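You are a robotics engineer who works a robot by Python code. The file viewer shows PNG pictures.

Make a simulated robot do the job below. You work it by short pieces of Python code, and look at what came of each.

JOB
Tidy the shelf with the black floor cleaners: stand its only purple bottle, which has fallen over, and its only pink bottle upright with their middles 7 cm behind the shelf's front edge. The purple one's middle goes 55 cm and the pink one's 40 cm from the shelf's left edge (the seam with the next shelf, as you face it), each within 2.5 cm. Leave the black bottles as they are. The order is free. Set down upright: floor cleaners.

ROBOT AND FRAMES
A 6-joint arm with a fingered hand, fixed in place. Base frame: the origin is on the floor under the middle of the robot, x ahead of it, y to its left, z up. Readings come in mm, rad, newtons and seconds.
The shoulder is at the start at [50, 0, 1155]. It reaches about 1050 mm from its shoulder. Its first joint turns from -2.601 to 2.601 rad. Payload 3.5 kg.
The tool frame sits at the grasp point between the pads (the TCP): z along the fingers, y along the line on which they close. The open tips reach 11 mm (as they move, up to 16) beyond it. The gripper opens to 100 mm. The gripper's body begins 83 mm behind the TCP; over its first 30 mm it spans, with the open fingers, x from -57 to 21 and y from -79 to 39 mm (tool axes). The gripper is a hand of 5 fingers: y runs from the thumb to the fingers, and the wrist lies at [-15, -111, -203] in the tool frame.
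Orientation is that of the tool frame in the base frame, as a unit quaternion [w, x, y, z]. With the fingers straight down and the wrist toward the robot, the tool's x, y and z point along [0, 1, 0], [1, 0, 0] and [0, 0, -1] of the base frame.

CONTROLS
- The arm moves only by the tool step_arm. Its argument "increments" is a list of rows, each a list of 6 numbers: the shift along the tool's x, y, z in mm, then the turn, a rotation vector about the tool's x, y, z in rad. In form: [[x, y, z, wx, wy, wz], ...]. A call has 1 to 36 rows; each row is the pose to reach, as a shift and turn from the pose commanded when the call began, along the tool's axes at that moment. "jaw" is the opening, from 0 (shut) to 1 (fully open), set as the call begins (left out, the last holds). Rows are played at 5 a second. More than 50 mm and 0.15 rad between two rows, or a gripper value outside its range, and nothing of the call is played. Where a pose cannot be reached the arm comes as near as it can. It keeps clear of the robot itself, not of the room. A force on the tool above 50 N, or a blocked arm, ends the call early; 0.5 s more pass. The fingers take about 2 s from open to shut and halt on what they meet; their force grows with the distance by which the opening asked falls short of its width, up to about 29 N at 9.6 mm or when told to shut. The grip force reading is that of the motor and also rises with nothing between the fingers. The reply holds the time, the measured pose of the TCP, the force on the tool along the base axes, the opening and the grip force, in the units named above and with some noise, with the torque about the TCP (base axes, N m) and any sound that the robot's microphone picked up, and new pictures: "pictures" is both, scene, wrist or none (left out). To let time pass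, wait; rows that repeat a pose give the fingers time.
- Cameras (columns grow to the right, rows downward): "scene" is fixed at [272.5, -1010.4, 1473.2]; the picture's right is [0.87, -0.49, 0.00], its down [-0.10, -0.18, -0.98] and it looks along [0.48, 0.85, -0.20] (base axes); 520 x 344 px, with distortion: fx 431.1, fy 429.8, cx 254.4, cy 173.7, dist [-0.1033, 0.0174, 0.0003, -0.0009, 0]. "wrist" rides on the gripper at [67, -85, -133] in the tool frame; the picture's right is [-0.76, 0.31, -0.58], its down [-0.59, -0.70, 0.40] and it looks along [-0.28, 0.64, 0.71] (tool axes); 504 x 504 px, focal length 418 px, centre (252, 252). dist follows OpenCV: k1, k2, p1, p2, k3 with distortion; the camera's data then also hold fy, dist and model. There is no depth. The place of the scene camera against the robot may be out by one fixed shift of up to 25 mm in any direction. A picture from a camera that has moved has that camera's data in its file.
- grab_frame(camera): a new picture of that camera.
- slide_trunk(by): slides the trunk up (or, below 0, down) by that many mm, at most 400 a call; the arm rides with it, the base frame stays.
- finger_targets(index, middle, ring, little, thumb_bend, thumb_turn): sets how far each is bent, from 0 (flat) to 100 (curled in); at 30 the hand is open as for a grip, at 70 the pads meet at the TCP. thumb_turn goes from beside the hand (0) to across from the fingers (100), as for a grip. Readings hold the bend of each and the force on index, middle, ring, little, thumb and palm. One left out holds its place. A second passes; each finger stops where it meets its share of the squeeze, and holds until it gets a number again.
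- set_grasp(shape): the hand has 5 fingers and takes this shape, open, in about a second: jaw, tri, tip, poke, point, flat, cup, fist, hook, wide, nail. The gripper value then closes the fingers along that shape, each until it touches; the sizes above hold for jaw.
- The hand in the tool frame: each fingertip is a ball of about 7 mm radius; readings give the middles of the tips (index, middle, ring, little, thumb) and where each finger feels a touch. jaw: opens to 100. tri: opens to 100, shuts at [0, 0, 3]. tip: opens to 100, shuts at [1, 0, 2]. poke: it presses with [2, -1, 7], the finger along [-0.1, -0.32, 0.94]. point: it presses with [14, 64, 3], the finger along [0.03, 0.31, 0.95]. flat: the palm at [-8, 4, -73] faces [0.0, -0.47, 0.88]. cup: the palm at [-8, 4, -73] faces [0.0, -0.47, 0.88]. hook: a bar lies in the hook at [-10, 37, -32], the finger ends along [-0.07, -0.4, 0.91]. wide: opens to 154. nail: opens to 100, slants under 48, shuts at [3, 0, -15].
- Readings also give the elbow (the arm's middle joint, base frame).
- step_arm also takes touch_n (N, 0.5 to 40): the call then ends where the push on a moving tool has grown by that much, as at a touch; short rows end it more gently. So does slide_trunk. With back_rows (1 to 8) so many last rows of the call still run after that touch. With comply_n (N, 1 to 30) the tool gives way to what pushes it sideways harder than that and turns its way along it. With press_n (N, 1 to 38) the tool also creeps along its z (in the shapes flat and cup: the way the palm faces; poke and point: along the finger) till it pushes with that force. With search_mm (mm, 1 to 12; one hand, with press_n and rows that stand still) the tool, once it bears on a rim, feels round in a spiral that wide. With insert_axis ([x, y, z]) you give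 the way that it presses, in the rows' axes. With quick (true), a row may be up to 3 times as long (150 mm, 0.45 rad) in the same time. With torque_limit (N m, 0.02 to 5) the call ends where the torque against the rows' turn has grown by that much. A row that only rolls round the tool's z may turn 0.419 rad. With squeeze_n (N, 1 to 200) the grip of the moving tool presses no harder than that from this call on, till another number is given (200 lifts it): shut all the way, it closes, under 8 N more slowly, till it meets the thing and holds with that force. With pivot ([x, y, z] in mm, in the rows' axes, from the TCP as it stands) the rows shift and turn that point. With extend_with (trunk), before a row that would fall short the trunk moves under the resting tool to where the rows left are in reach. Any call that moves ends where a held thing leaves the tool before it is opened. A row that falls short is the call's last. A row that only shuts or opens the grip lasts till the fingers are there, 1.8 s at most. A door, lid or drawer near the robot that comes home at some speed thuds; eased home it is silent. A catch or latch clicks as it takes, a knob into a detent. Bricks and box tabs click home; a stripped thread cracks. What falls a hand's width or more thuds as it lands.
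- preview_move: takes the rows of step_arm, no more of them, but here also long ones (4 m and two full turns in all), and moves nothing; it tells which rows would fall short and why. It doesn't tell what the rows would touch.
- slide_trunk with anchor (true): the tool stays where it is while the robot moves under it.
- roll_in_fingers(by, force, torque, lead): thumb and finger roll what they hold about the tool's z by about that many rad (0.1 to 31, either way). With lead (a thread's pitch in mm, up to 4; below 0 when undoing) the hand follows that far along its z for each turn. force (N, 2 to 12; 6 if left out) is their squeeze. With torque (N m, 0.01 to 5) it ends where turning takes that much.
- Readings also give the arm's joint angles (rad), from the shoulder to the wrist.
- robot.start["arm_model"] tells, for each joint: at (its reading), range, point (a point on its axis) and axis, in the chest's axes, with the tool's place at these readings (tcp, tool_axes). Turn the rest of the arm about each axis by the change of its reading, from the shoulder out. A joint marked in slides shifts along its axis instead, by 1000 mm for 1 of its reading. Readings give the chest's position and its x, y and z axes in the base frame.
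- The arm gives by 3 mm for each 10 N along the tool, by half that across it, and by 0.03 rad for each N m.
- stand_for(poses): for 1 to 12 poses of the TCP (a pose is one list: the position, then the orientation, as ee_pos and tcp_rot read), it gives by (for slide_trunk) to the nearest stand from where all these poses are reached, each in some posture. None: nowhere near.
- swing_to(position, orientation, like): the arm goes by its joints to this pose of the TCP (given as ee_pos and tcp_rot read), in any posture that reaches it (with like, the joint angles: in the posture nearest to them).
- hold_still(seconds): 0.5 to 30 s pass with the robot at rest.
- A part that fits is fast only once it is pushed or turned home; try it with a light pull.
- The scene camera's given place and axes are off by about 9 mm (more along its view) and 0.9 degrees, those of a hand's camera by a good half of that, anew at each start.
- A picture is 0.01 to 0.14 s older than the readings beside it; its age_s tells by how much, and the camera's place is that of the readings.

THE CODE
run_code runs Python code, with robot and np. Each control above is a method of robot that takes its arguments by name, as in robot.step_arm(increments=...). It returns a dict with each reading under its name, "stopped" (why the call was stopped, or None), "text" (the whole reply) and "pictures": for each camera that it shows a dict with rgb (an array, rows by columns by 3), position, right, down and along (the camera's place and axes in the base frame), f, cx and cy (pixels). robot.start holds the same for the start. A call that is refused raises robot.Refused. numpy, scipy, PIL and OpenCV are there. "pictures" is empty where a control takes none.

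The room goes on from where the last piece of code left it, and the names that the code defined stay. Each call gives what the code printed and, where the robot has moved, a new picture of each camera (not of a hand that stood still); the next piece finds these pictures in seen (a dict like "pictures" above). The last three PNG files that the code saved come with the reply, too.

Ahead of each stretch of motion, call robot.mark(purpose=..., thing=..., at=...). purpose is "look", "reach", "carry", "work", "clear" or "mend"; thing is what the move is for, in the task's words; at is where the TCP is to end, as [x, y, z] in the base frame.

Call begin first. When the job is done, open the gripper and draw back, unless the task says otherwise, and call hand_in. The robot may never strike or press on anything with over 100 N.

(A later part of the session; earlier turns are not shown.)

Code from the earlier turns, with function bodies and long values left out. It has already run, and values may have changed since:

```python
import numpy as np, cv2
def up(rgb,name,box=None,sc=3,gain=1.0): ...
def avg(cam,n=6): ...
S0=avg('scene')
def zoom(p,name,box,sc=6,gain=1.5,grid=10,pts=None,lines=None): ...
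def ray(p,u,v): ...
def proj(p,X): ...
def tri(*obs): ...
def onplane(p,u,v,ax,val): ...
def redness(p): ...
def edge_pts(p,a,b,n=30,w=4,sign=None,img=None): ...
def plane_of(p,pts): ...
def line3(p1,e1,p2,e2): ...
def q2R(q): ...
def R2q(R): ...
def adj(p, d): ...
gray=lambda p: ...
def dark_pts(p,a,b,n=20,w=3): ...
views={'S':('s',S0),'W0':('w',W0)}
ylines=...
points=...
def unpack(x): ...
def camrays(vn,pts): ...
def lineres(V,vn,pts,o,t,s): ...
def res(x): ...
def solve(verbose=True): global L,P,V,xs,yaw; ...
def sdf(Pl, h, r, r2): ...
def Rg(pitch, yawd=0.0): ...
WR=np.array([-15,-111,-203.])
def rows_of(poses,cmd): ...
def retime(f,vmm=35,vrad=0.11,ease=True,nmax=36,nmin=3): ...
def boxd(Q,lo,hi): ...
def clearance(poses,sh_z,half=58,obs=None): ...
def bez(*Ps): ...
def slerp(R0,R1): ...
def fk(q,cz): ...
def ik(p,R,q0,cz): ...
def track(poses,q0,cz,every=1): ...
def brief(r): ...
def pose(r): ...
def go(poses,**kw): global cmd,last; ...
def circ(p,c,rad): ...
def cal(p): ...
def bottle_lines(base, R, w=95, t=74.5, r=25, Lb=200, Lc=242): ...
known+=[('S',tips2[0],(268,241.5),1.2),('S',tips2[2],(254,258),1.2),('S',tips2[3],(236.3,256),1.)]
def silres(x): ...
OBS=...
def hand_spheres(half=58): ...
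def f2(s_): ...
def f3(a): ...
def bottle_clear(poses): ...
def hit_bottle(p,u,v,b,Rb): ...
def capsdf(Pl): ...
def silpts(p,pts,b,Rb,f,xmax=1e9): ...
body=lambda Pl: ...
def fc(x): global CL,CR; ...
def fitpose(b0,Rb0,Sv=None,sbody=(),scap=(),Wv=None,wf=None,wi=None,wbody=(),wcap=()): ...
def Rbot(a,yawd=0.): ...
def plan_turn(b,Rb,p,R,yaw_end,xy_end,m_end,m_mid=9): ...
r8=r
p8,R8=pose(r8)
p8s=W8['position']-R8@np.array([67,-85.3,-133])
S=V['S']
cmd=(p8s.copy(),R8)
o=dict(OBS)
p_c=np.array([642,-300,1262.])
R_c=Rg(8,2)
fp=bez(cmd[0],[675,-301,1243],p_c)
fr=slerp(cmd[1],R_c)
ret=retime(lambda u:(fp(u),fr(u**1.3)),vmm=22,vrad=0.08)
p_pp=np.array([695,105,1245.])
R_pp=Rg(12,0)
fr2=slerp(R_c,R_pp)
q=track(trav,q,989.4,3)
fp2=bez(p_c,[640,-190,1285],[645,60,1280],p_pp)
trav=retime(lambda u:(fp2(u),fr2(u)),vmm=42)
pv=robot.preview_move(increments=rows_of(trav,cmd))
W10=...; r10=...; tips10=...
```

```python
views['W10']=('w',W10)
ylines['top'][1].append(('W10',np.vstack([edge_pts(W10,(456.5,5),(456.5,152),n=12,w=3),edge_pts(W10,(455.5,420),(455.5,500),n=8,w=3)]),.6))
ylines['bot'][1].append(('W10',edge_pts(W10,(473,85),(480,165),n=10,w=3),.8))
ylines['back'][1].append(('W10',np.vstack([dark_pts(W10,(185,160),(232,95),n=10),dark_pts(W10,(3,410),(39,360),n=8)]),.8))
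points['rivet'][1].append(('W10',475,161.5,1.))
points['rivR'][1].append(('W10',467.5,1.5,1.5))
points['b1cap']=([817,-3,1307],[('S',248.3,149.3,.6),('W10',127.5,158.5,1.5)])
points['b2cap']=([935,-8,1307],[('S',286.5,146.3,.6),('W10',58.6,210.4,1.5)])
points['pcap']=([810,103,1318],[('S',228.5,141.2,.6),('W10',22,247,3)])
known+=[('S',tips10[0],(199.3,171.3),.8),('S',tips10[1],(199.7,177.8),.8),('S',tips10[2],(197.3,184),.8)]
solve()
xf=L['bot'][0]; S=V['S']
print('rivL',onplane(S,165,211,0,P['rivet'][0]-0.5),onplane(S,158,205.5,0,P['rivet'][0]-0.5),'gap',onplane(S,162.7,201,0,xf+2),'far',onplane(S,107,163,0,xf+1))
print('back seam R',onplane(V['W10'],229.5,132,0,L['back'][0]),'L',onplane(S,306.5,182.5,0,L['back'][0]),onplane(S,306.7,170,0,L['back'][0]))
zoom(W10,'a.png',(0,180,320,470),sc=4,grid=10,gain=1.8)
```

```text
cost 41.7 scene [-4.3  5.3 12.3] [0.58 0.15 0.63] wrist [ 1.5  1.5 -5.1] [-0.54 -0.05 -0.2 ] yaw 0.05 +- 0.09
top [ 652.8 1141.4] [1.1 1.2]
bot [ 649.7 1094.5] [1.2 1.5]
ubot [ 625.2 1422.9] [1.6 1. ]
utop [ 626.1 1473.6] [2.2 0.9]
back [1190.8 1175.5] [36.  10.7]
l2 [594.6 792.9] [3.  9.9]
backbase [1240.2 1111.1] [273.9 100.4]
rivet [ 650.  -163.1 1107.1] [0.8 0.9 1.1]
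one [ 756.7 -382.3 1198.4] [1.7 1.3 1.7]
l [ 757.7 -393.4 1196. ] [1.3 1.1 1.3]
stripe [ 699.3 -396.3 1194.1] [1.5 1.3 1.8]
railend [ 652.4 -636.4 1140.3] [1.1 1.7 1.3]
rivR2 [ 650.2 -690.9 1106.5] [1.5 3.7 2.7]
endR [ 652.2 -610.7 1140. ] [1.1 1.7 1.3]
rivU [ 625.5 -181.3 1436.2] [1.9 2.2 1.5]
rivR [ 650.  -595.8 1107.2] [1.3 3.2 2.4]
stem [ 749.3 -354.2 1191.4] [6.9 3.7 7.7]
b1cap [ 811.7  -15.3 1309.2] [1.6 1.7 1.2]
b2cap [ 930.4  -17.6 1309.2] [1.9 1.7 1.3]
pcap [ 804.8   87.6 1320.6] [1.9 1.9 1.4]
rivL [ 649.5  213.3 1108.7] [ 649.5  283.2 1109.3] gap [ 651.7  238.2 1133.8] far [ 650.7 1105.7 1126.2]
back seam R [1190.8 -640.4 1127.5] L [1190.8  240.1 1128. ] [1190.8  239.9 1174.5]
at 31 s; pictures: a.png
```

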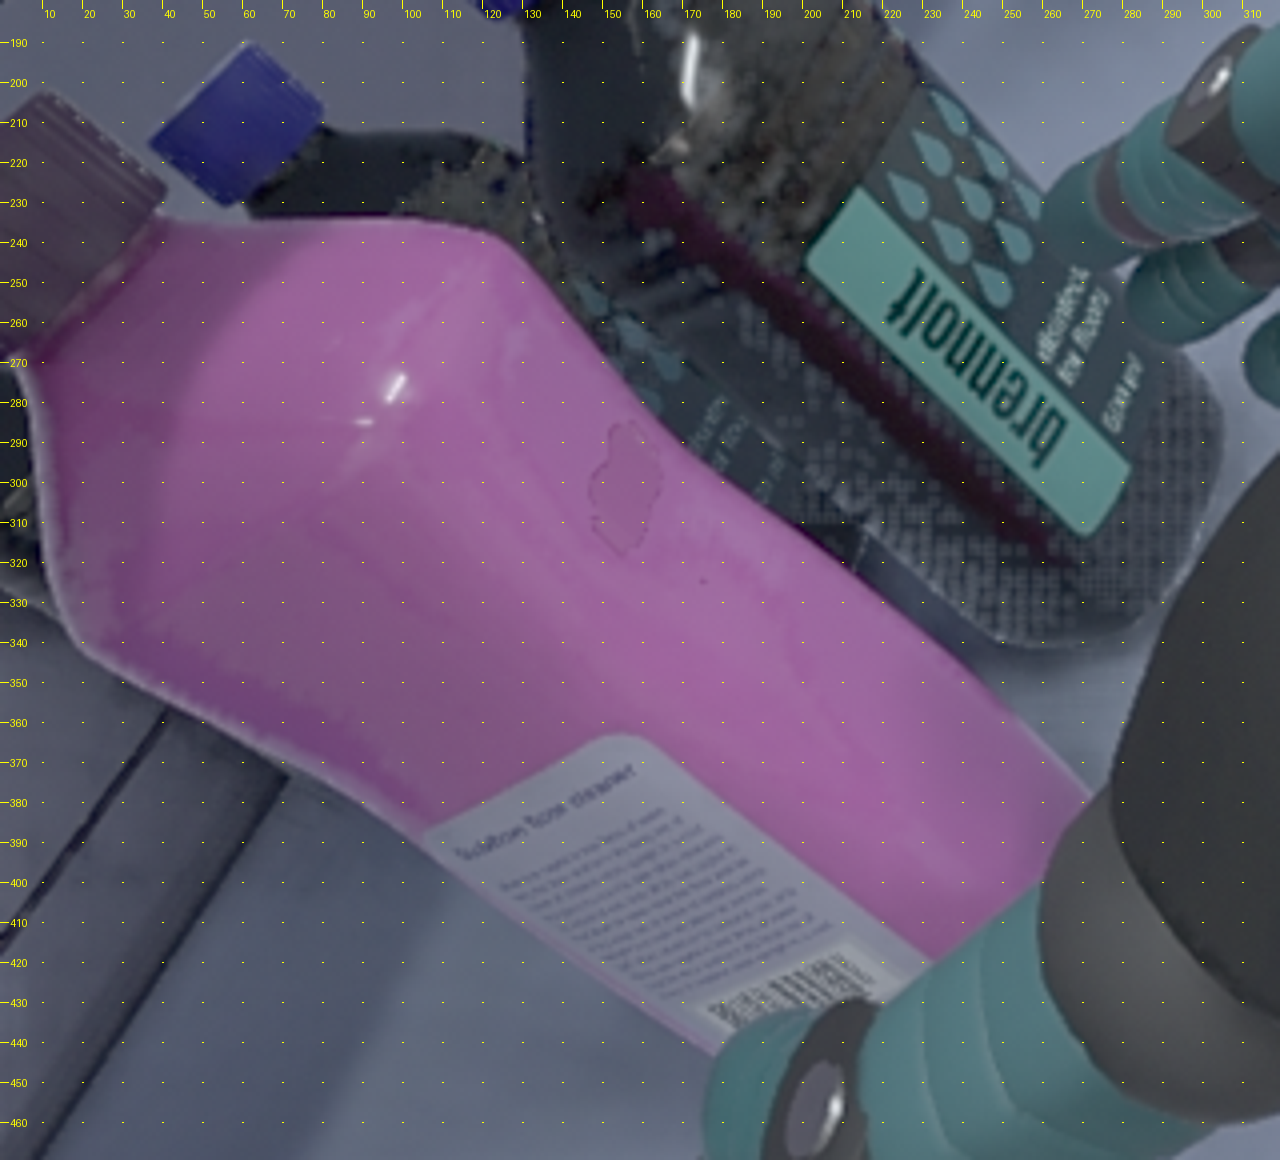

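```python
def support(p,pts,C):
    for u,v in pts:
        o,d=ray(p,u,v); h=d[:2]/np.linalg.norm(d[:2]); t=((C-o[:2])@h)/np.linalg.norm(d[:2]); Q=o+d*t
        n=np.array([-h[1],h[0]]); sd=(Q[:2]-C)@n
        print('  z',round(Q[2]),'offset',round(abs(sd),1),'normal deg',round(np.degrees(np.arctan2(*(n*np.sign(sd))[::-1]))))
Cp=P['pcap'][:2]; Wc=V['W10']
print('pink W right'); support(Wc,[(12,202),(41,227),(124,239),(140,258),(165,288),(200,312),(240,347),(270,378)],Cp)
print('pink W left'); support(Wc,[(1,267),(19,342),(40,355),(70,371),(104,391),(140,417),(175,443)],Cp)
print('pink S'); support(V['S'],[(222.5,137),(234.2,137),(215.3,154),(241.8,154),(216.7,167),(216.2,180),(216.2,188),(217,200)],Cp)
Cb=P['b1cap'][:2]
print('black W'); support(Wc,[(208,168),(228,195),(255,227),(302,280),(135,235),(190,290),(235,330)],Cb)
print('black S'); support(V['S'],[(235.6,180),(261.5,180),(235.8,200),(261.3,200)],Cb)
# where the labels' edges lie round the bottle
for n,p,uv in (('back label near edge',Wc,(195,391)),('back label far edge',Wc,(140,413)),('back label top',Wc,(130,374)),('front label edge',V['S'],(229.3,195))):
    o,d=ray(p,*uv)
    for rad in (28,32,36):
        a=d[:2]@d[:2]; b=2*d[:2]@(o[:2]-Cp); c=(o[:2]-Cp)@(o[:2]-Cp)-rad**2
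        if b*b-4*a*c>0:
            Q=o+d*(-b-np.sqrt(b*b-4*a*c))/2/a; print(n,rad,round(np.degrees(np.arctan2(*(Q[:2]-Cp)[::-1]))),round(Q[2]))
```

```text
pink W right
  z 1339 offset 14.7 normal deg -118
  z 1321 offset 14.1 normal deg -118
  z 1285 offset 38.6 normal deg -123
  z 1270 offset 36.5 normal deg -123
  z 1245 offset 32.8 normal deg -122
  z 1216 offset 35.9 normal deg -123
  z 1175 offset 36.0 normal deg -123
  z 1137 offset 33.5 normal deg -122
pink W left
  z 1321 offset 14.2 normal deg 69
  z 1289 offset 38.8 normal deg 74
  z 1276 offset 38.5 normal deg 74
  z 1258 offset 37.0 normal deg 74
  z 1234 offset 35.9 normal deg 74
  z 1205 offset 36.9 normal deg 74
  z 1173 offset 38.3 normal deg 74
pink S
  z 1333 offset 16.6 normal deg 155
  z 1333 offset 16.3 normal deg -27
  z 1285 offset 38.0 normal deg 156
  z 1284 offset 36.9 normal deg -28
  z 1248 offset 35.0 normal deg 156
  z 1210 offset 37.5 normal deg 156
  z 1187 offset 38.1 normal deg 156
  z 1151 offset 36.8 normal deg 156
black W
  z 1265 offset 37.9 normal deg -138
  z 1239 offset 35.5 normal deg -138
  z 1204 offset 34.3 normal deg -137
  z 1136 offset 33.6 normal deg -137
  z 1267 offset 36.2 normal deg 55
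  z 1205 offset 39.2 normal deg 56
  z 1149 offset 38.9 normal deg 56
black S
  z 1227 offset 34.8 normal deg 153
  z 1226 offset 34.0 normal deg -30
  z 1172 offset 35.3 normal deg 153
  z 1171 offset 33.1 normal deg -30
back label near edge 28 146 1197
back label near edge 32 147 1200
back label near edge 36 148 1202
back label far edge 36 87 1210
back label top 28 114 1235
back label top 32 121 1237
back label top 36 126 1239
front label edge 28 -118 1172
front label edge 32 -118 1173
front label edge 36 -118 1174
at 31 s; pictures: none, as the robot has not moved
```

```python
p_pg=np.array([810,88.5,1241.]); R_pg=Rg(6,0)
fp=bez(cmd[0],[725,88.5,1242],[760,88.5,1241],p_pg); fr=slerp(cmd[1],R_pg)
app=retime(lambda u:(fp(u),fr(min(1,1.4*u))),vmm=15)
print(len(app),clearance(app,989,half=52,obs=o)); q=track(app,r10['joint angles'],990,4)
pv=robot.preview_move(increments=rows_of(app,cmd)); print(pv['text'])
if 'every row is in reach' in pv['text']:
    r=go(app,jaw=0.56); r11=r; print(r['fingertips'])
    W11=avg('wrist',3); S11=avg('scene',3)
    p11,R11=pose(r11); p11s=W11['position']-R11@np.array([67,-85.3,-133]); print(p11s)
    tips11=np.array([p11s+R11@np.array(t) for t in r11['fingertips']]); print(tips11.round(1))
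    zoom(S11,'b.png',(150,125,290,230),sc=9,grid=10,pts=proj(V['S'],tips11))
    th=np.linspace(0,2*np.pi,50)
    ring=lambda C,rad,z:np.c_[C[0]+rad*np.cos(th),C[1]+rad*np.sin(th),np.full(50,z)]
    zoom(W11,'a.png',(0,0,504,504),sc=2.4,grid=20,gain=1.8,lines=[proj(cal(W11),ring(Cp,rr,z)) for rr,z in((38.5,1285),(34.5,1245),(37,1205))]+[proj(cal(W11),ring(Cb,36,z)) for z in (1262,1200)])
```

```text
Traceback (most recent call last):
  File "code31", line 5, in <module>
    print(len(app),clearance(app,989,half=52,obs=o)); q=track(app,r10['joint angles'],990,4)
                   ~~~~~~~~~^^^^^^^^^^^^^^^^^^^^^^^
  File "code9", line 38, in clearance
    for on,(lo,hi) in (obs or OBS).items():
                       ^^^^^^^^^^
ValueError: The truth value of an array with more than one element is ambiguous. Use a.any() or a.all()
at 31 s; pictures: none, as the robot has not moved
```

```python
OB2=dict(OBS); OB2['purple']=([683,-349,1124],[758,-254,1360]); OB2['left']=([665,245,1124],[1200,900,1330])
print(len(app),clearance(app,989,half=52,obs=OB2)); q=track(app,r10['joint angles'],990,4)
pv=robot.preview_move(increments=rows_of(app,cmd)); print(pv['text'])
```

```text
11 {'upper': (61.9, 'cam', 2), 'lip': (49.1, 'palm', 6), 'shelf': (64.1, 'knuckle', 9), 'purple': (281.6, 'finger', 7), 'left': (29.1, 'wrist', 10), 'reach': (570, 645, 30)}
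0 [ 698.  103. 1245.] [-0.45  2.09  0.09 -1.18 -1.26  2.4 ] []
4 [ 745.   91. 1242.] [-0.39  2.03  0.11 -1.21 -1.16  2.49] []
8 [ 798.   89. 1241.] [-0.35  1.99  0.15 -1.23 -1.09  2.55] []
10 [ 810.   88. 1241.] [-0.34  1.98  0.16 -1.23 -1.09  2.56] []
every row is in reach
fingertips at the last pose, as now bent (base frame): [[812.0, 35.0, 1248.0], [813.0, 34.0, 1231.0], [807.0, 33.0, 1214.0], [787.0, 36.0, 1201.0], [813.0, 141.0, 1241.0]]
at 31 s; pictures: scene, wrist
```

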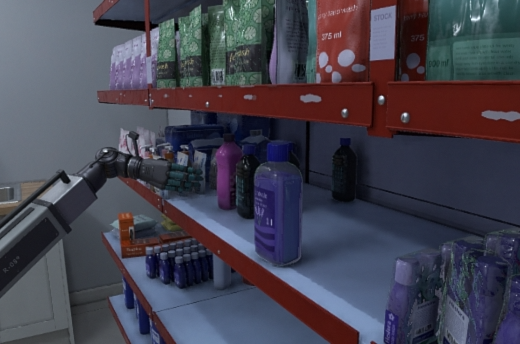

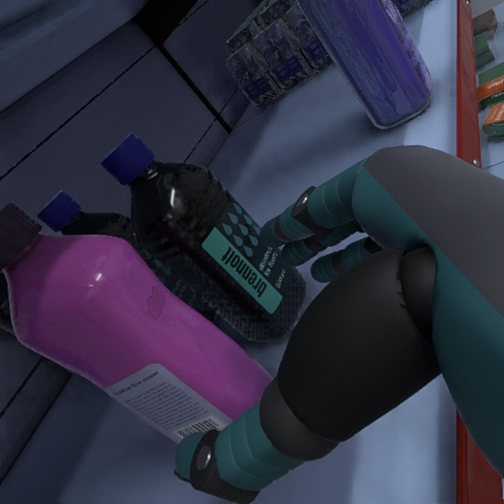

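```python
r=go(app,jaw=0.56); r11=r; print(r['fingertips'])
W11=avg('wrist',3); S11=avg('scene',3)
p11,R11=pose(r11); p11s=W11['position']-R11@np.array([67,-85.3,-133]); print(p11s)
tips11=np.array([p11s+R11@np.array(t) for t in r11['fingertips']]); print(tips11.round(1))
zoom(S11,'b.png',(150,125,290,230),sc=9,grid=10,pts=proj(V['S'],tips11))
th=np.linspace(0,2*np.pi,50)
ring=lambda C,rad,z:np.c_[C[0]+rad*np.cos(th),C[1]+rad*np.sin(th),np.full(50,z)]
zoom(W11,'a.png',(0,0,504,504),sc=2.4,grid=20,gain=1.8,lines=[proj(cal(W11),ring(Cp,rr,z)) for rr,z in((38.5,1285),(34.5,1245),(37,1205))]+[proj(cal(W11),ring(Cb,36,z)) for z in (1262,1200)])
```

```text
{'stopped': None, 'clock': 34.0, 'ee_pos': [810.5, 86.2, 1240.4], 'tcp_rot': [0.001, 0.742, 0.0, 0.67], 'contact_force': [0.2, -0.5, 0.4], 'torque': [0.0, -0.01, 0.02], 'finger_gap': 85.1, 'finger_force': 0.0, 'finger forces': [0.0, 0.0, 0.1, 0.0, 0.0, 0.0], 'joint angles': [-0.339, 1.981, 0.0, 0.164, -1.232, -1.077, 2.56], 'chest position': [0.1, 0.4, 990.0]}
[[5.6, 48.9, 2.2], [-10.7, 49.6, 3.2], [-28.0, 50.2, 0.1], [-43.2, 49.2, -19.1], [0.7, -51.1, 3.6]]
[ 810.38046155   85.31286498 1239.94581721]
[[ 813.1   36.4 1245.4]
 [ 812.4   35.7 1229. ]
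 [ 807.6   35.1 1212.2]
 [ 786.9   36.1 1199. ]
 [ 814.1  136.4 1240.2]]
at 34 s; pictures: scene, wrist, b.png, a.png
```

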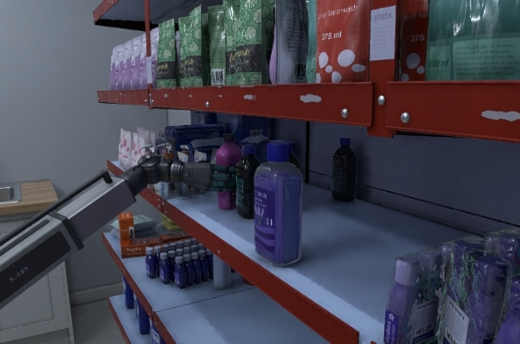

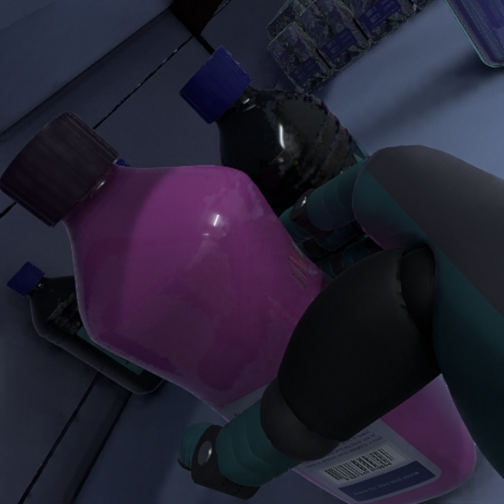

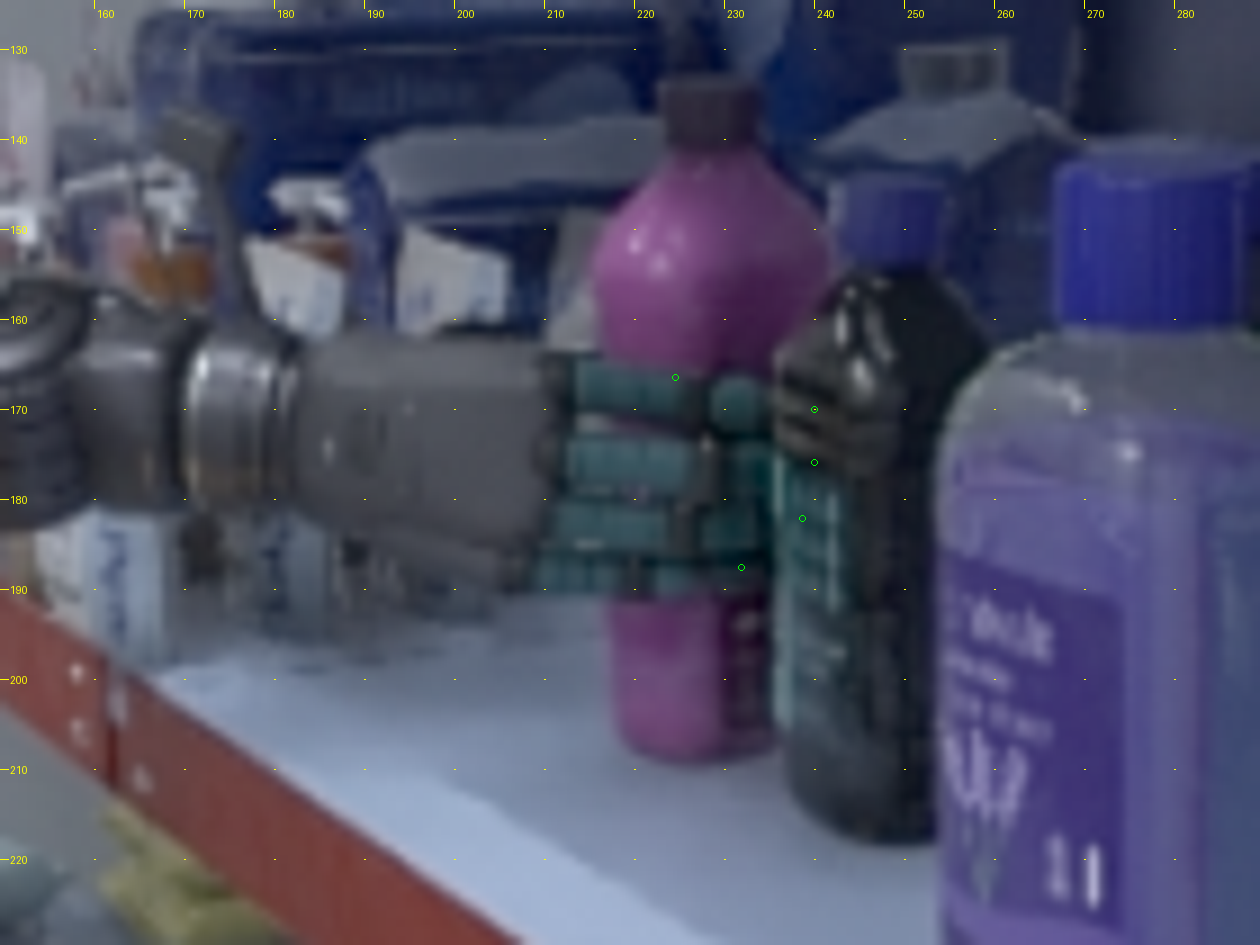

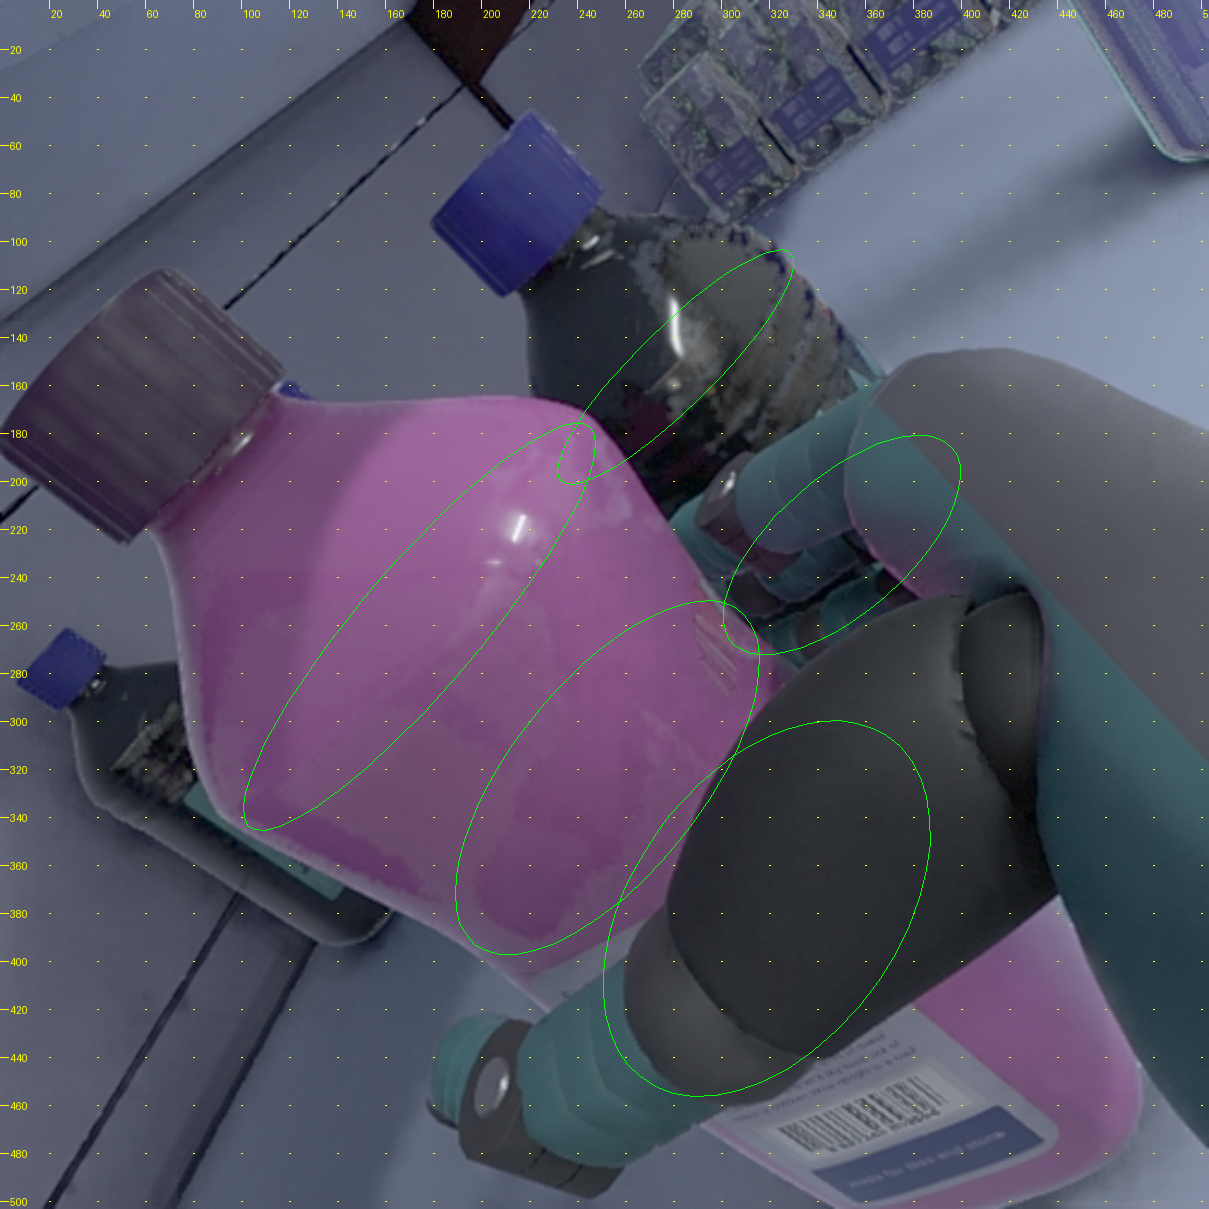

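```python
tgt=(cmd[0]+[0,1.2,0],cmd[1])
r=go([tgt]*3,jaw=0.0); r12=r; print(r['text'])
W12=avg('wrist',2); S12=avg('scene',3)
p12,R12=pose(r12); p12s=W12['position']-R12@np.array([67,-85.3,-133]); print(p12s)
zoom(S12,'b.png',(150,125,290,230),sc=9,grid=10)
zoom(W12,'a.png',(0,0,504,504),sc=2.4,grid=20,gain=1.8,lines=[proj(cal(W12),ring(Cp,rr,z)) for rr,z in((38.5,1285),(16.5,1340),(16.5,1320))])
```

```text
{'stopped': None, 'clock': 35.0, 'ee_pos': [809.7, 88.0, 1241.3], 'tcp_rot': [0.001, 0.742, 0.001, 0.67], 'contact_force': [0.6, -0.2, -0.2], 'torque': [0.0, -0.01, 0.02], 'finger_gap': 73.7, 'finger_force': 0.1, 'finger forces': [0.1, 0.0, 0.0, 0.0, 0.1, 0.1], 'joint angles': [-0.34, 1.981, 0.0, 0.164, -1.232, -1.08, 2.56], 'chest position': [0.1, 0.4, 990.0]}
clock: 35.0
ee_pos: [809.7, 88.0, 1241.3]
tcp_rot: [0.001, 0.742, 0.001, 0.67]
contact_force: [0.6, -0.2, -0.2]
mean force: [-0.21, 0.11, 0.23]
torque: [0.0, -0.01, 0.02]
finger_gap: 73.7
finger_force: 0.1
shape: wide
bend: [36.0, 46.0, 46.0, 34.0, 41.0, 99.0]
finger forces: [0.1, 0.0, 0.0, 0.0, 0.1, 0.1]
fingertips: [[5.6, 48.9, 2.2], [-10.3, 37.3, 3.9], [-27.8, 38.5, 0.0], [-42.2, 49.7, -18.5], [0.0, -40.8, 3.4]]
joint angles: [-0.34, 1.981, 0.0, 0.164, -1.232, -1.08, 2.56]
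elbow: [523.4, 166.5, 1205.7]
joints allow a turn about the tool's z of: [0.873, -1.571]
trunk travel left (down, up): [-485.0, 225.0]
chest position: [0.1, 0.4, 990.0]
chest axes: [[1.0, 0.0, 0.0006], [0.0, 1.0, -0.001], [-0.0006, 0.001, 1.0]]
[ 809.80732211   87.29187006 1240.46026138]
at 35 s; pictures: scene, wrist, b.png, a.png
```

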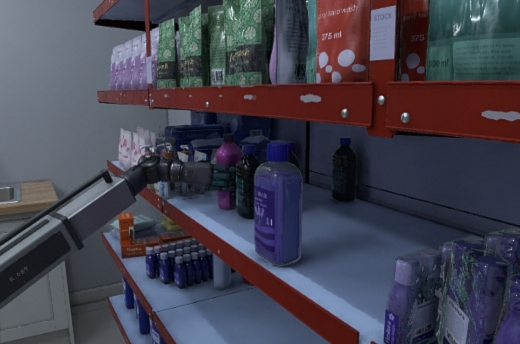

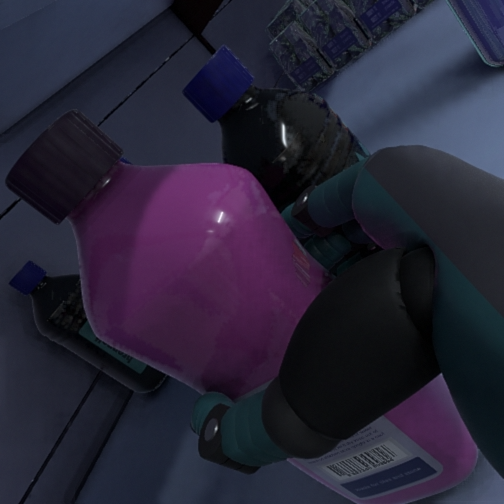

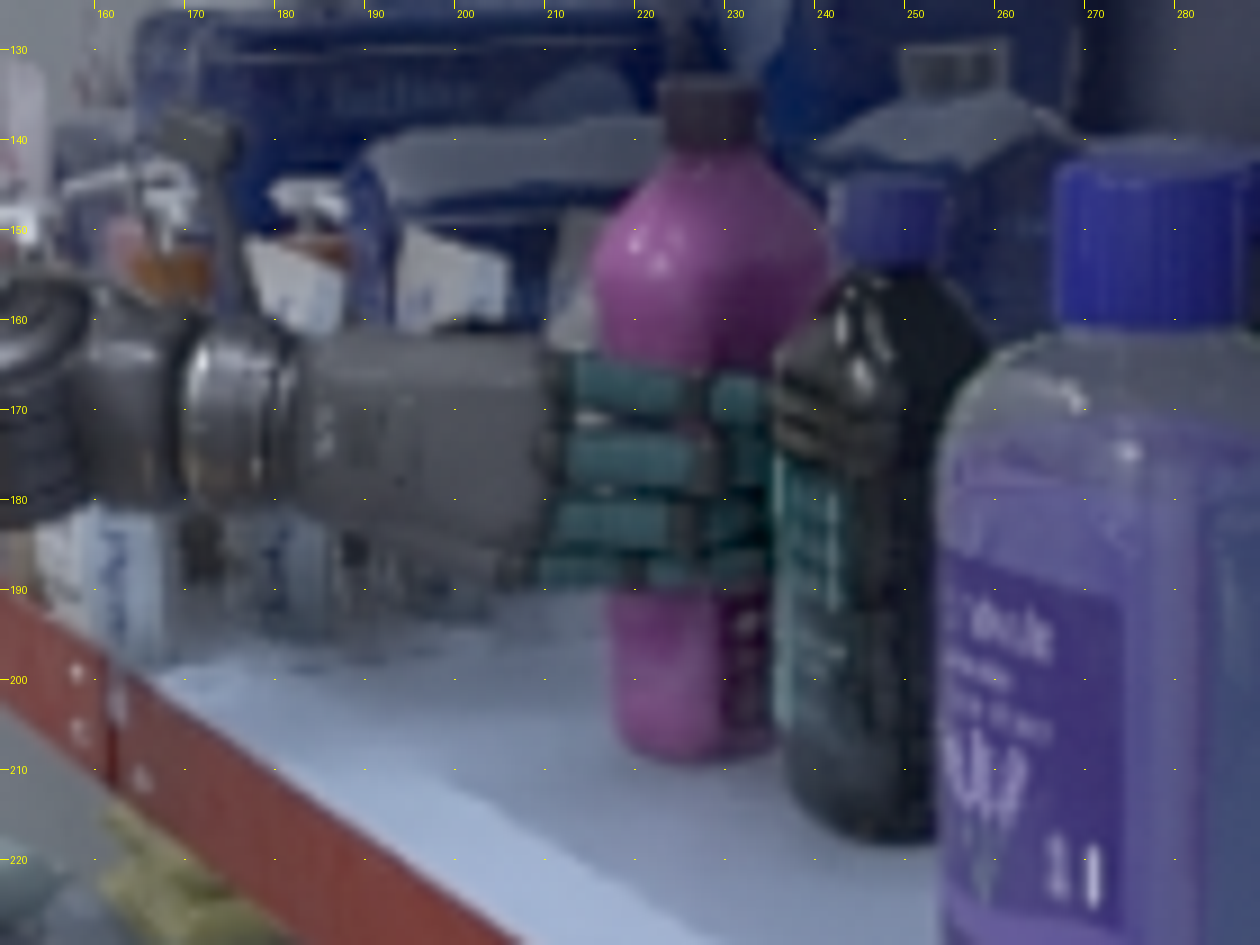

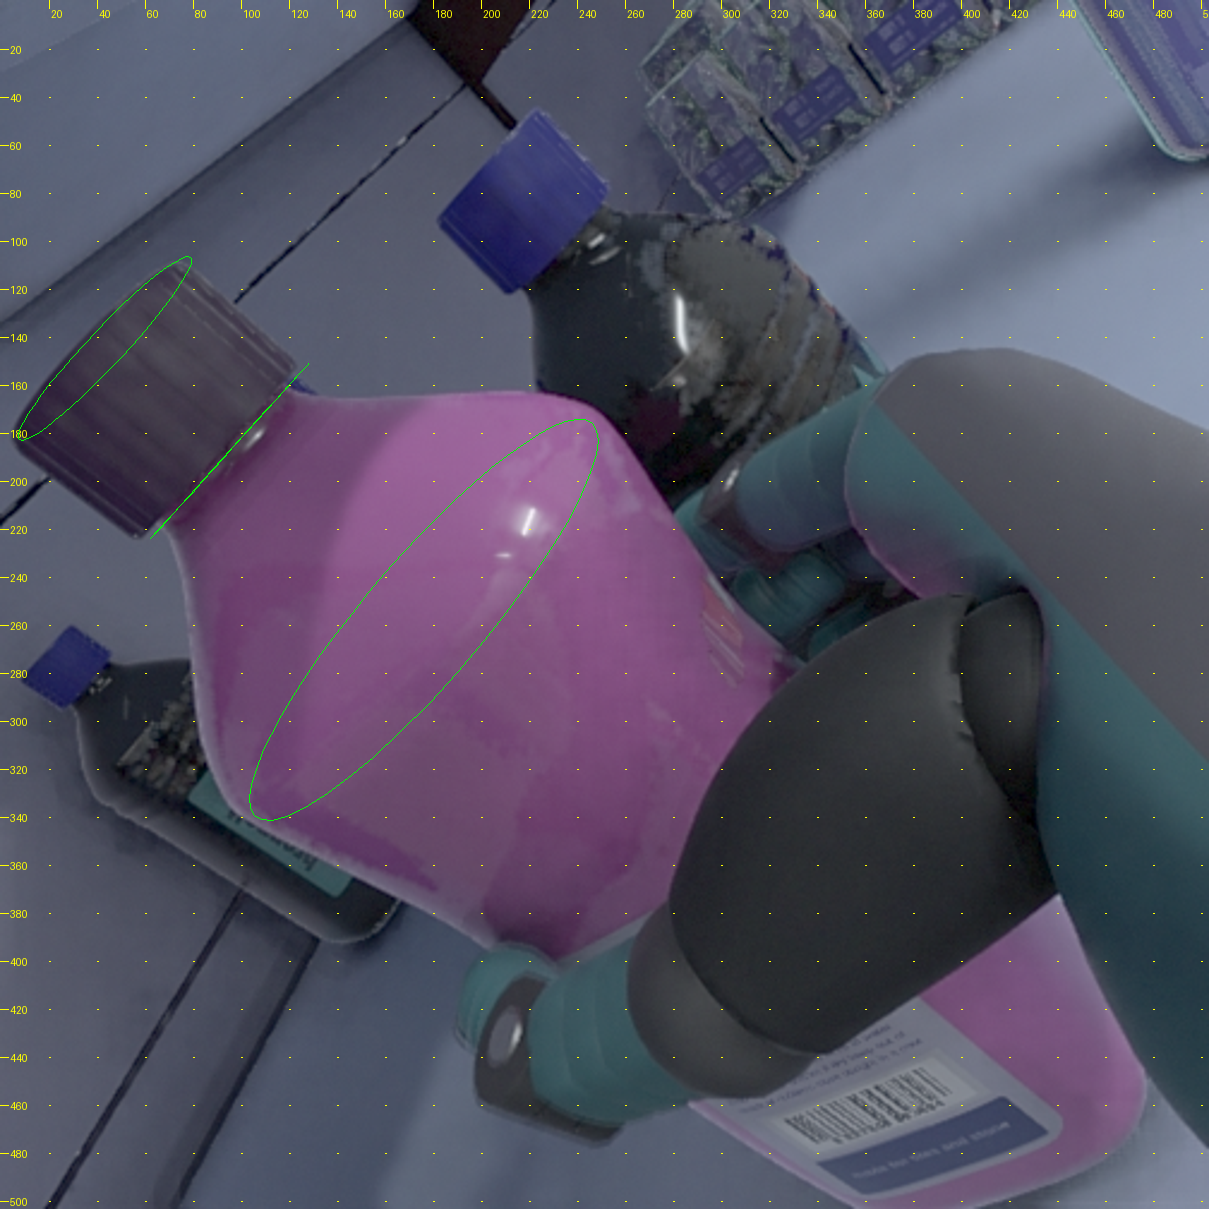

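```python
r=robot.hold_still(seconds=1.0); r13=r; print(r['text'])
W13=avg('wrist',2); S13=avg('scene',3)
zoom(W13,'a.png',(0,0,504,504),sc=2.4,grid=20,gain=1.8,lines=[proj(cal(W13),ring(Cp,rr,z)) for rr,z in((38.5,1285),(16.5,1340),(16.5,1320))])
```

```text
clock: 36.5
ee_pos: [809.7, 87.9, 1241.4]
tcp_rot: [0.001, 0.742, 0.001, 0.67]
contact_force: [-0.6, -1.1, 0.0]
mean force: [-0.09, -0.43, 0.06]
torque: [-0.01, 0.02, -0.03]
finger_gap: 66.8
finger_force: 0.0
shape: wide
bend: [34.0, 52.0, 51.0, 47.0, 43.0, 99.0]
finger forces: [0.0, 0.1, 0.1, 0.1, 0.0, 0.1]
fingertips: [[6.5, 51.3, 0.8], [-11.2, 29.7, 4.1], [-28.6, 31.5, 0.1], [-42.1, 37.8, -14.1], [-0.6, -41.4, 3.3]]
joint angles: [-0.34, 1.981, 0.0, 0.164, -1.232, -1.08, 2.56]
elbow: [523.4, 166.5, 1205.7]
trunk travel left (down, up): [-485.0, 225.0]
chest position: [0.1, 0.4, 990.0]
chest axes: [[1.0, 0.0, 0.0006], [0.0, 1.0, -0.001], [-0.0006, 0.001, 1.0]]
at 38 s; pictures: scene, wrist, a.png
```

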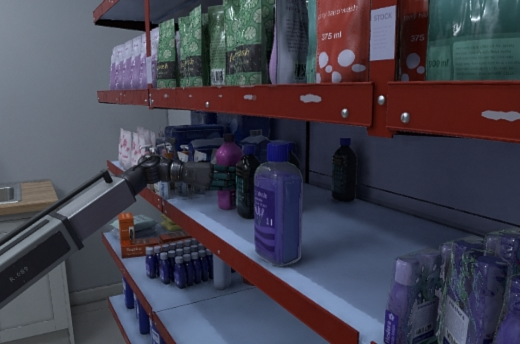

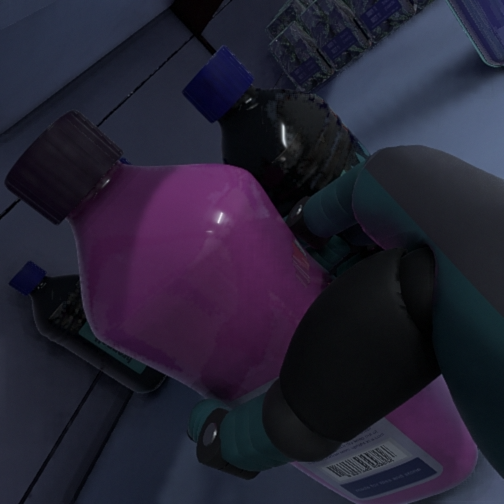

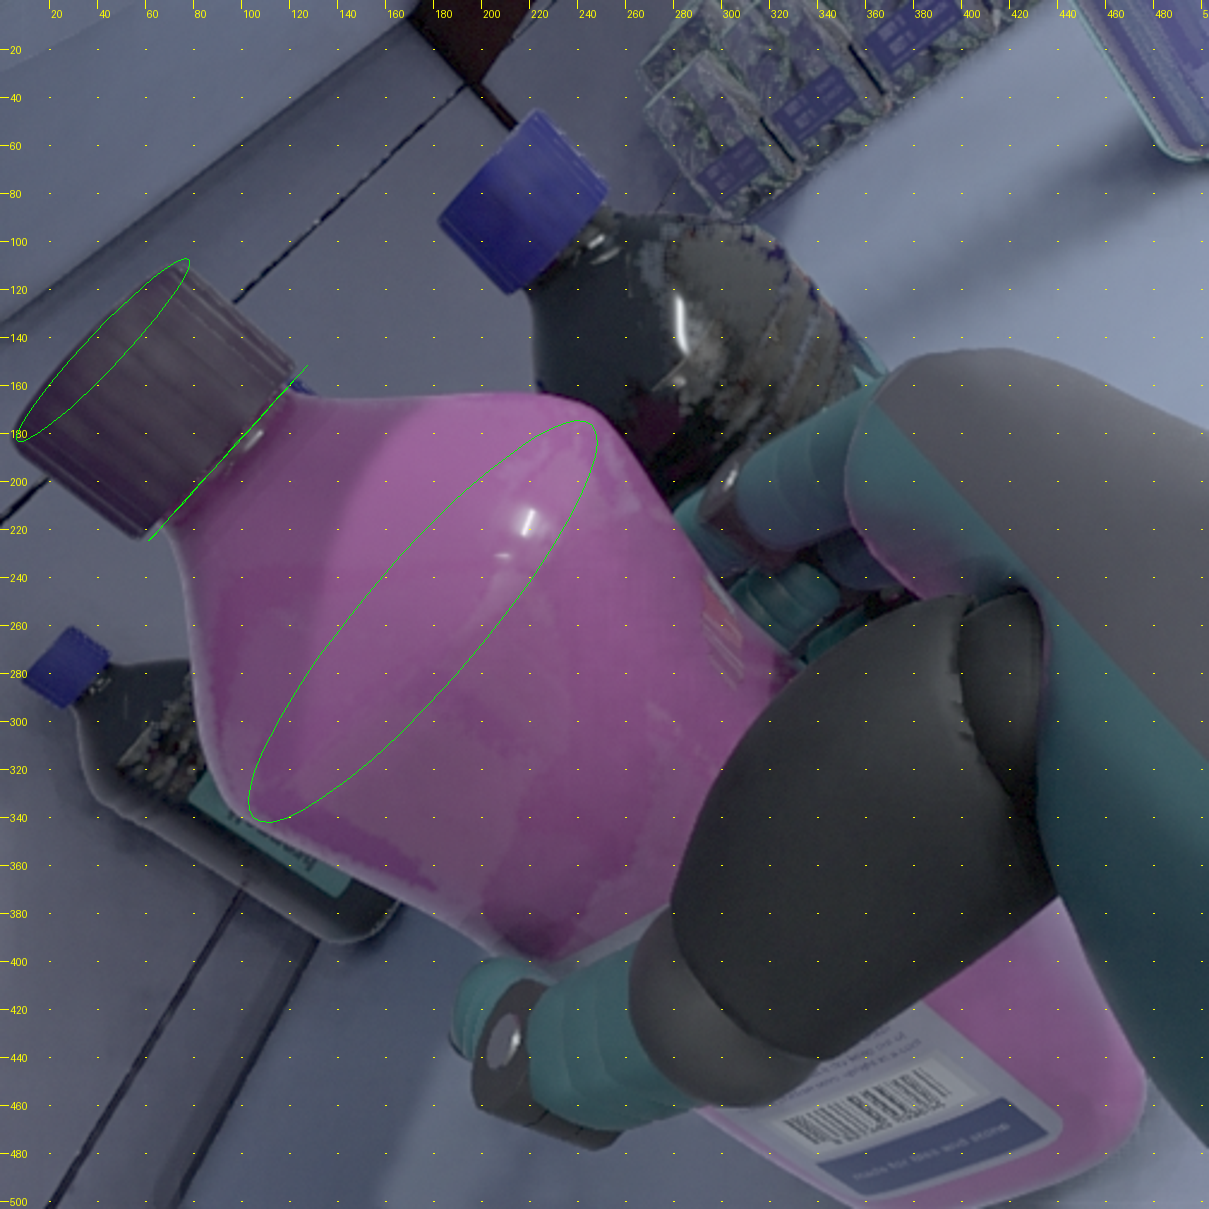

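```python
r=go([cmd]*3,jaw=0.0); r14=r; print(r['text'])
W14=avg('wrist',2); S14=avg('scene',3)
zoom(W14,'a.png',(0,0,504,504),sc=2.4,grid=20,gain=1.8,lines=[proj(cal(W14),ring(Cp,rr,z)) for rr,z in((38.5,1285),(16.5,1340),(16.5,1320))])
```

```text
{'stopped': None, 'clock': 39.7, 'ee_pos': [809.5, 87.7, 1241.4], 'tcp_rot': [0.002, 0.742, 0.003, 0.67], 'contact_force': [0.0, -0.9, 0.0], 'torque': [-0.12, 0.04, 0.04], 'finger_gap': 37.0, 'finger_force': 29.0, 'finger forces': [18.0, 9.4, 3.1, 0.0, 32.4, 0.0], 'joint angles': [-0.34, 1.981, 0.0, 0.164, -1.232, -1.079, 2.557], 'chest position': [0.1, 0.4, 990.0]}
clock: 39.7
ee_pos: [809.5, 87.7, 1241.4]
tcp_rot: [0.002, 0.742, 0.003, 0.67]
contact_force: [0.0, -0.9, 0.0]
mean force: [-0.04, -0.52, 0.2]
torque: [-0.12, 0.04, 0.04]
finger_gap: 37.0
finger_force: 29.0
shape: wide
bend: [55.0, 55.0, 54.0, 50.0, 52.0, 99.0]
finger forces: [18.0, 9.4, 3.1, 0.0, 32.4, 0.0]
fingertips: [[4.5, 26.2, 2.5], [-11.4, 25.7, 4.0], [-27.2, 28.4, 0.0], [-43.1, 35.2, -12.8], [1.3, -36.7, 4.5]]
touch: [[6.2, 24.1, -14.6], [-11.9, 20.8, 2.6], [-27.9, 23.4, -0.1], -, [0.6, -31.4, 3.5]]
joint angles: [-0.34, 1.981, 0.0, 0.164, -1.232, -1.079, 2.557]
elbow: [518.5, 166.9, 1204.0]
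joints allow a turn about the tool's z of: [0.873, -1.571]
trunk travel left (down, up): [-485.0, 225.0]
chest position: [0.1, 0.4, 990.0]
chest axes: [[1.0, 0.0, 0.0006], [0.0, 1.0, -0.001], [-0.0006, 0.001, 1.0]]
at 40 s; pictures: scene, wrist, a.png
```

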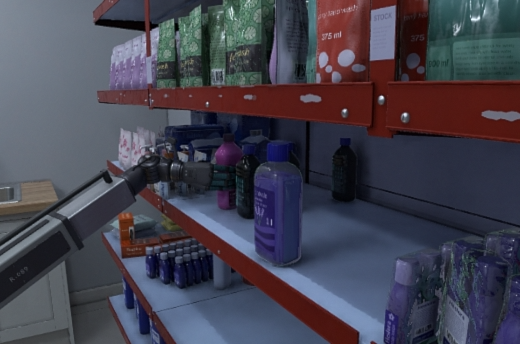

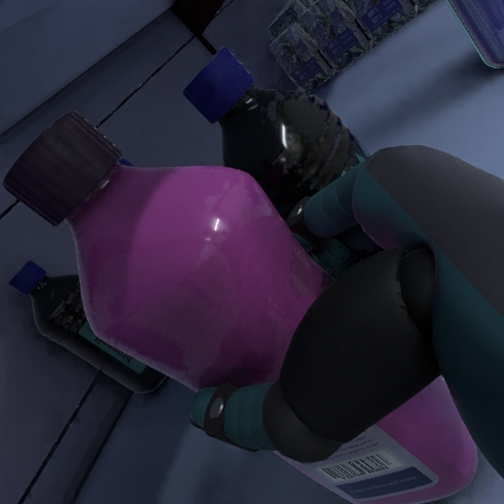

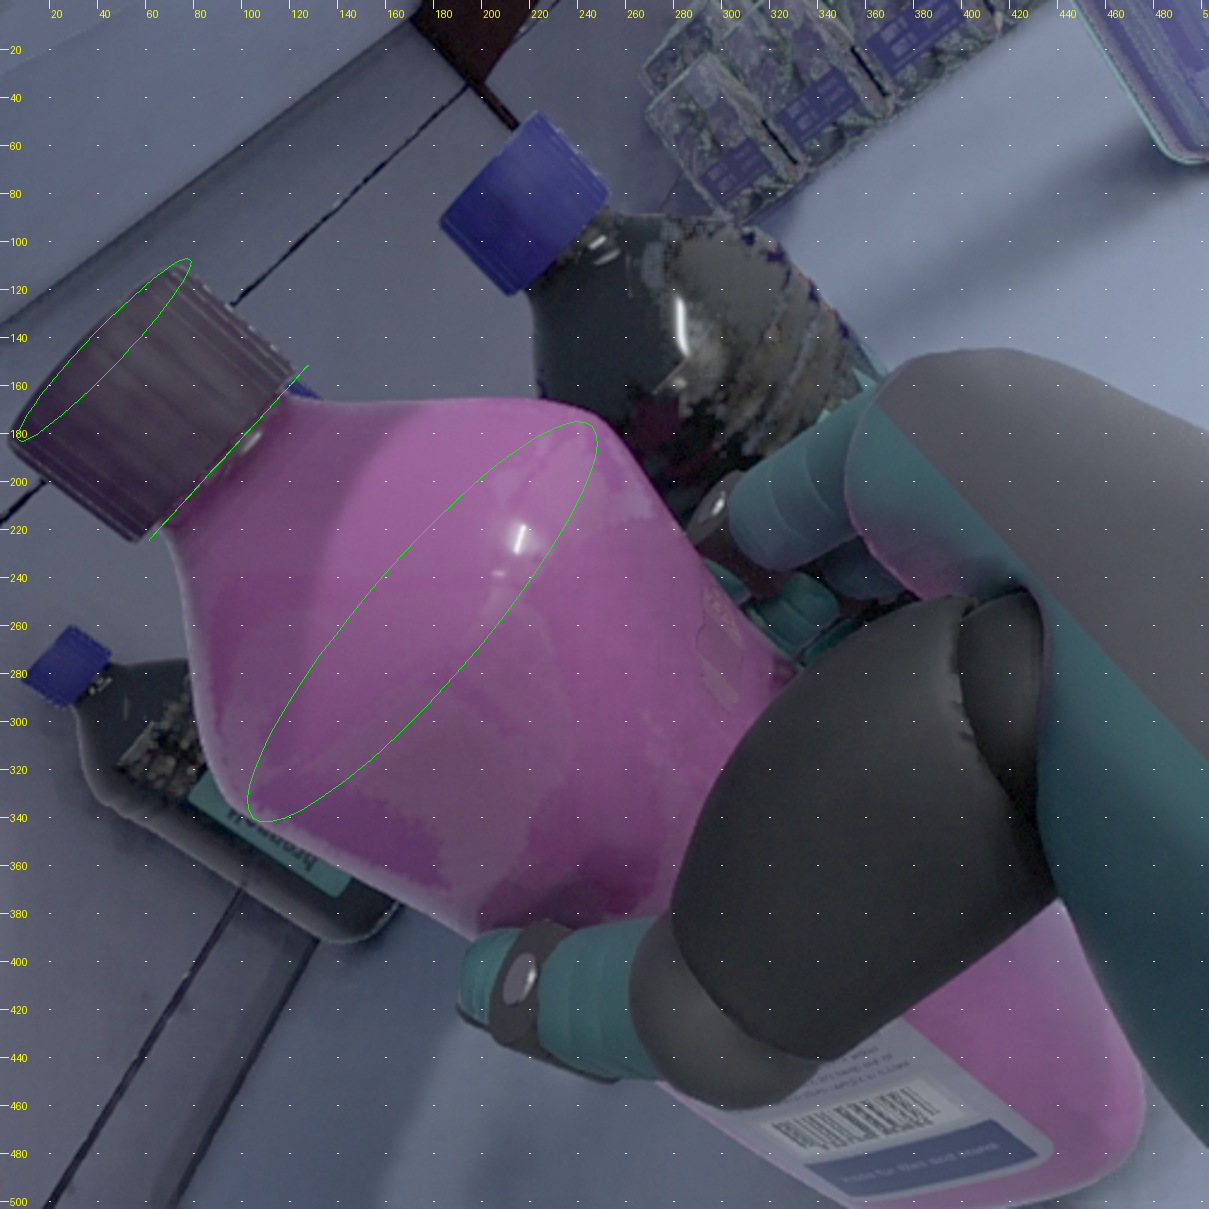

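```python
p14,R14=pose(r14)
dP=np.array([805.,89,1126])-p14
p_h=np.array([722,-158,1136.])-dP; print(p_h)
p0=cmd[0].copy()
fp=bez(p0,p0+[-8,2,22],[715,105,1258],[690,80,1257],[712,-40,1257],[p_h[0],-140,1258],p_h+[0,0,1])
carry=retime(lambda u:(fp(u),cmd[1]),vmm=28)
C=np.array([fp(u)+dP for u in np.linspace(0,1,200)])
print('pink-black centre distance',np.linalg.norm(C[:,:2]-Cb,axis=1).min().round(1),'min x',C[:,0].min().round(1),C[::20].round(0))
F=np.array([fp(u)+cmd[1]@[0,30,0] for u in np.linspace(0,1,200)]); print('finger-black',np.linalg.norm(F[:,:2]-Cb,axis=1).min().round(1))
print(len(carry),clearance(carry,989,half=35,obs=OB2)); q=track(carry,r14['joint angles'],990,4)
pv=robot.preview_move(increments=rows_of(carry,cmd)); print(pv['text'])
```

```text
[ 726.5 -159.3 1251.4]
pink-black centre distance 102.8 min x 708.9 [[ 806.   91. 1126.]
 [ 791.   93. 1135.]
 [ 767.   92. 1140.]
 [ 743.   84. 1142.]
 [ 724.   66. 1142.]
 [ 713.   35. 1142.]
 [ 709.   -6. 1142.]
 [ 711.  -52. 1141.]
 [ 716.  -99. 1141.]
 [ 720. -137. 1139.]]
finger-black 75.0
16 {'upper': (53.6, 'cam', 3), 'lip': (58.6, 'palm', 0), 'shelf': (68.6, 'knuckle', 0), 'purple': (50.7, 'finger', 15), 'left': (30.7, 'wrist', 0), 'reach': (540, 645, 30)}
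0 [ 807.   90. 1245.] [-0.35  1.99  0.16 -1.23 -1.09  2.55] []
4 [ 734.   72. 1258.] [-0.36  2.06  0.1  -1.21 -1.13  2.48] []
8 [ 714.  -24. 1257.] [-0.19  2.1   0.06 -1.07 -1.01  2.37] []
12 [ 723. -124. 1256.] [ 0.03  2.1   0.06 -0.88 -0.85  2.24] []
15 [ 726. -159. 1252.] [ 0.1   2.09  0.07 -0.81 -0.8   2.19] []
every row is in reach
fingertips at the last pose, as now bent (base frame): [[730.0, -187.0, 1258.0], [729.0, -187.0, 1241.0], [724.0, -189.0, 1226.0], [709.0, -196.0, 1213.0], [731.0, -124.0, 1254.0]]
at 40 s; pictures: scene, wrist
```

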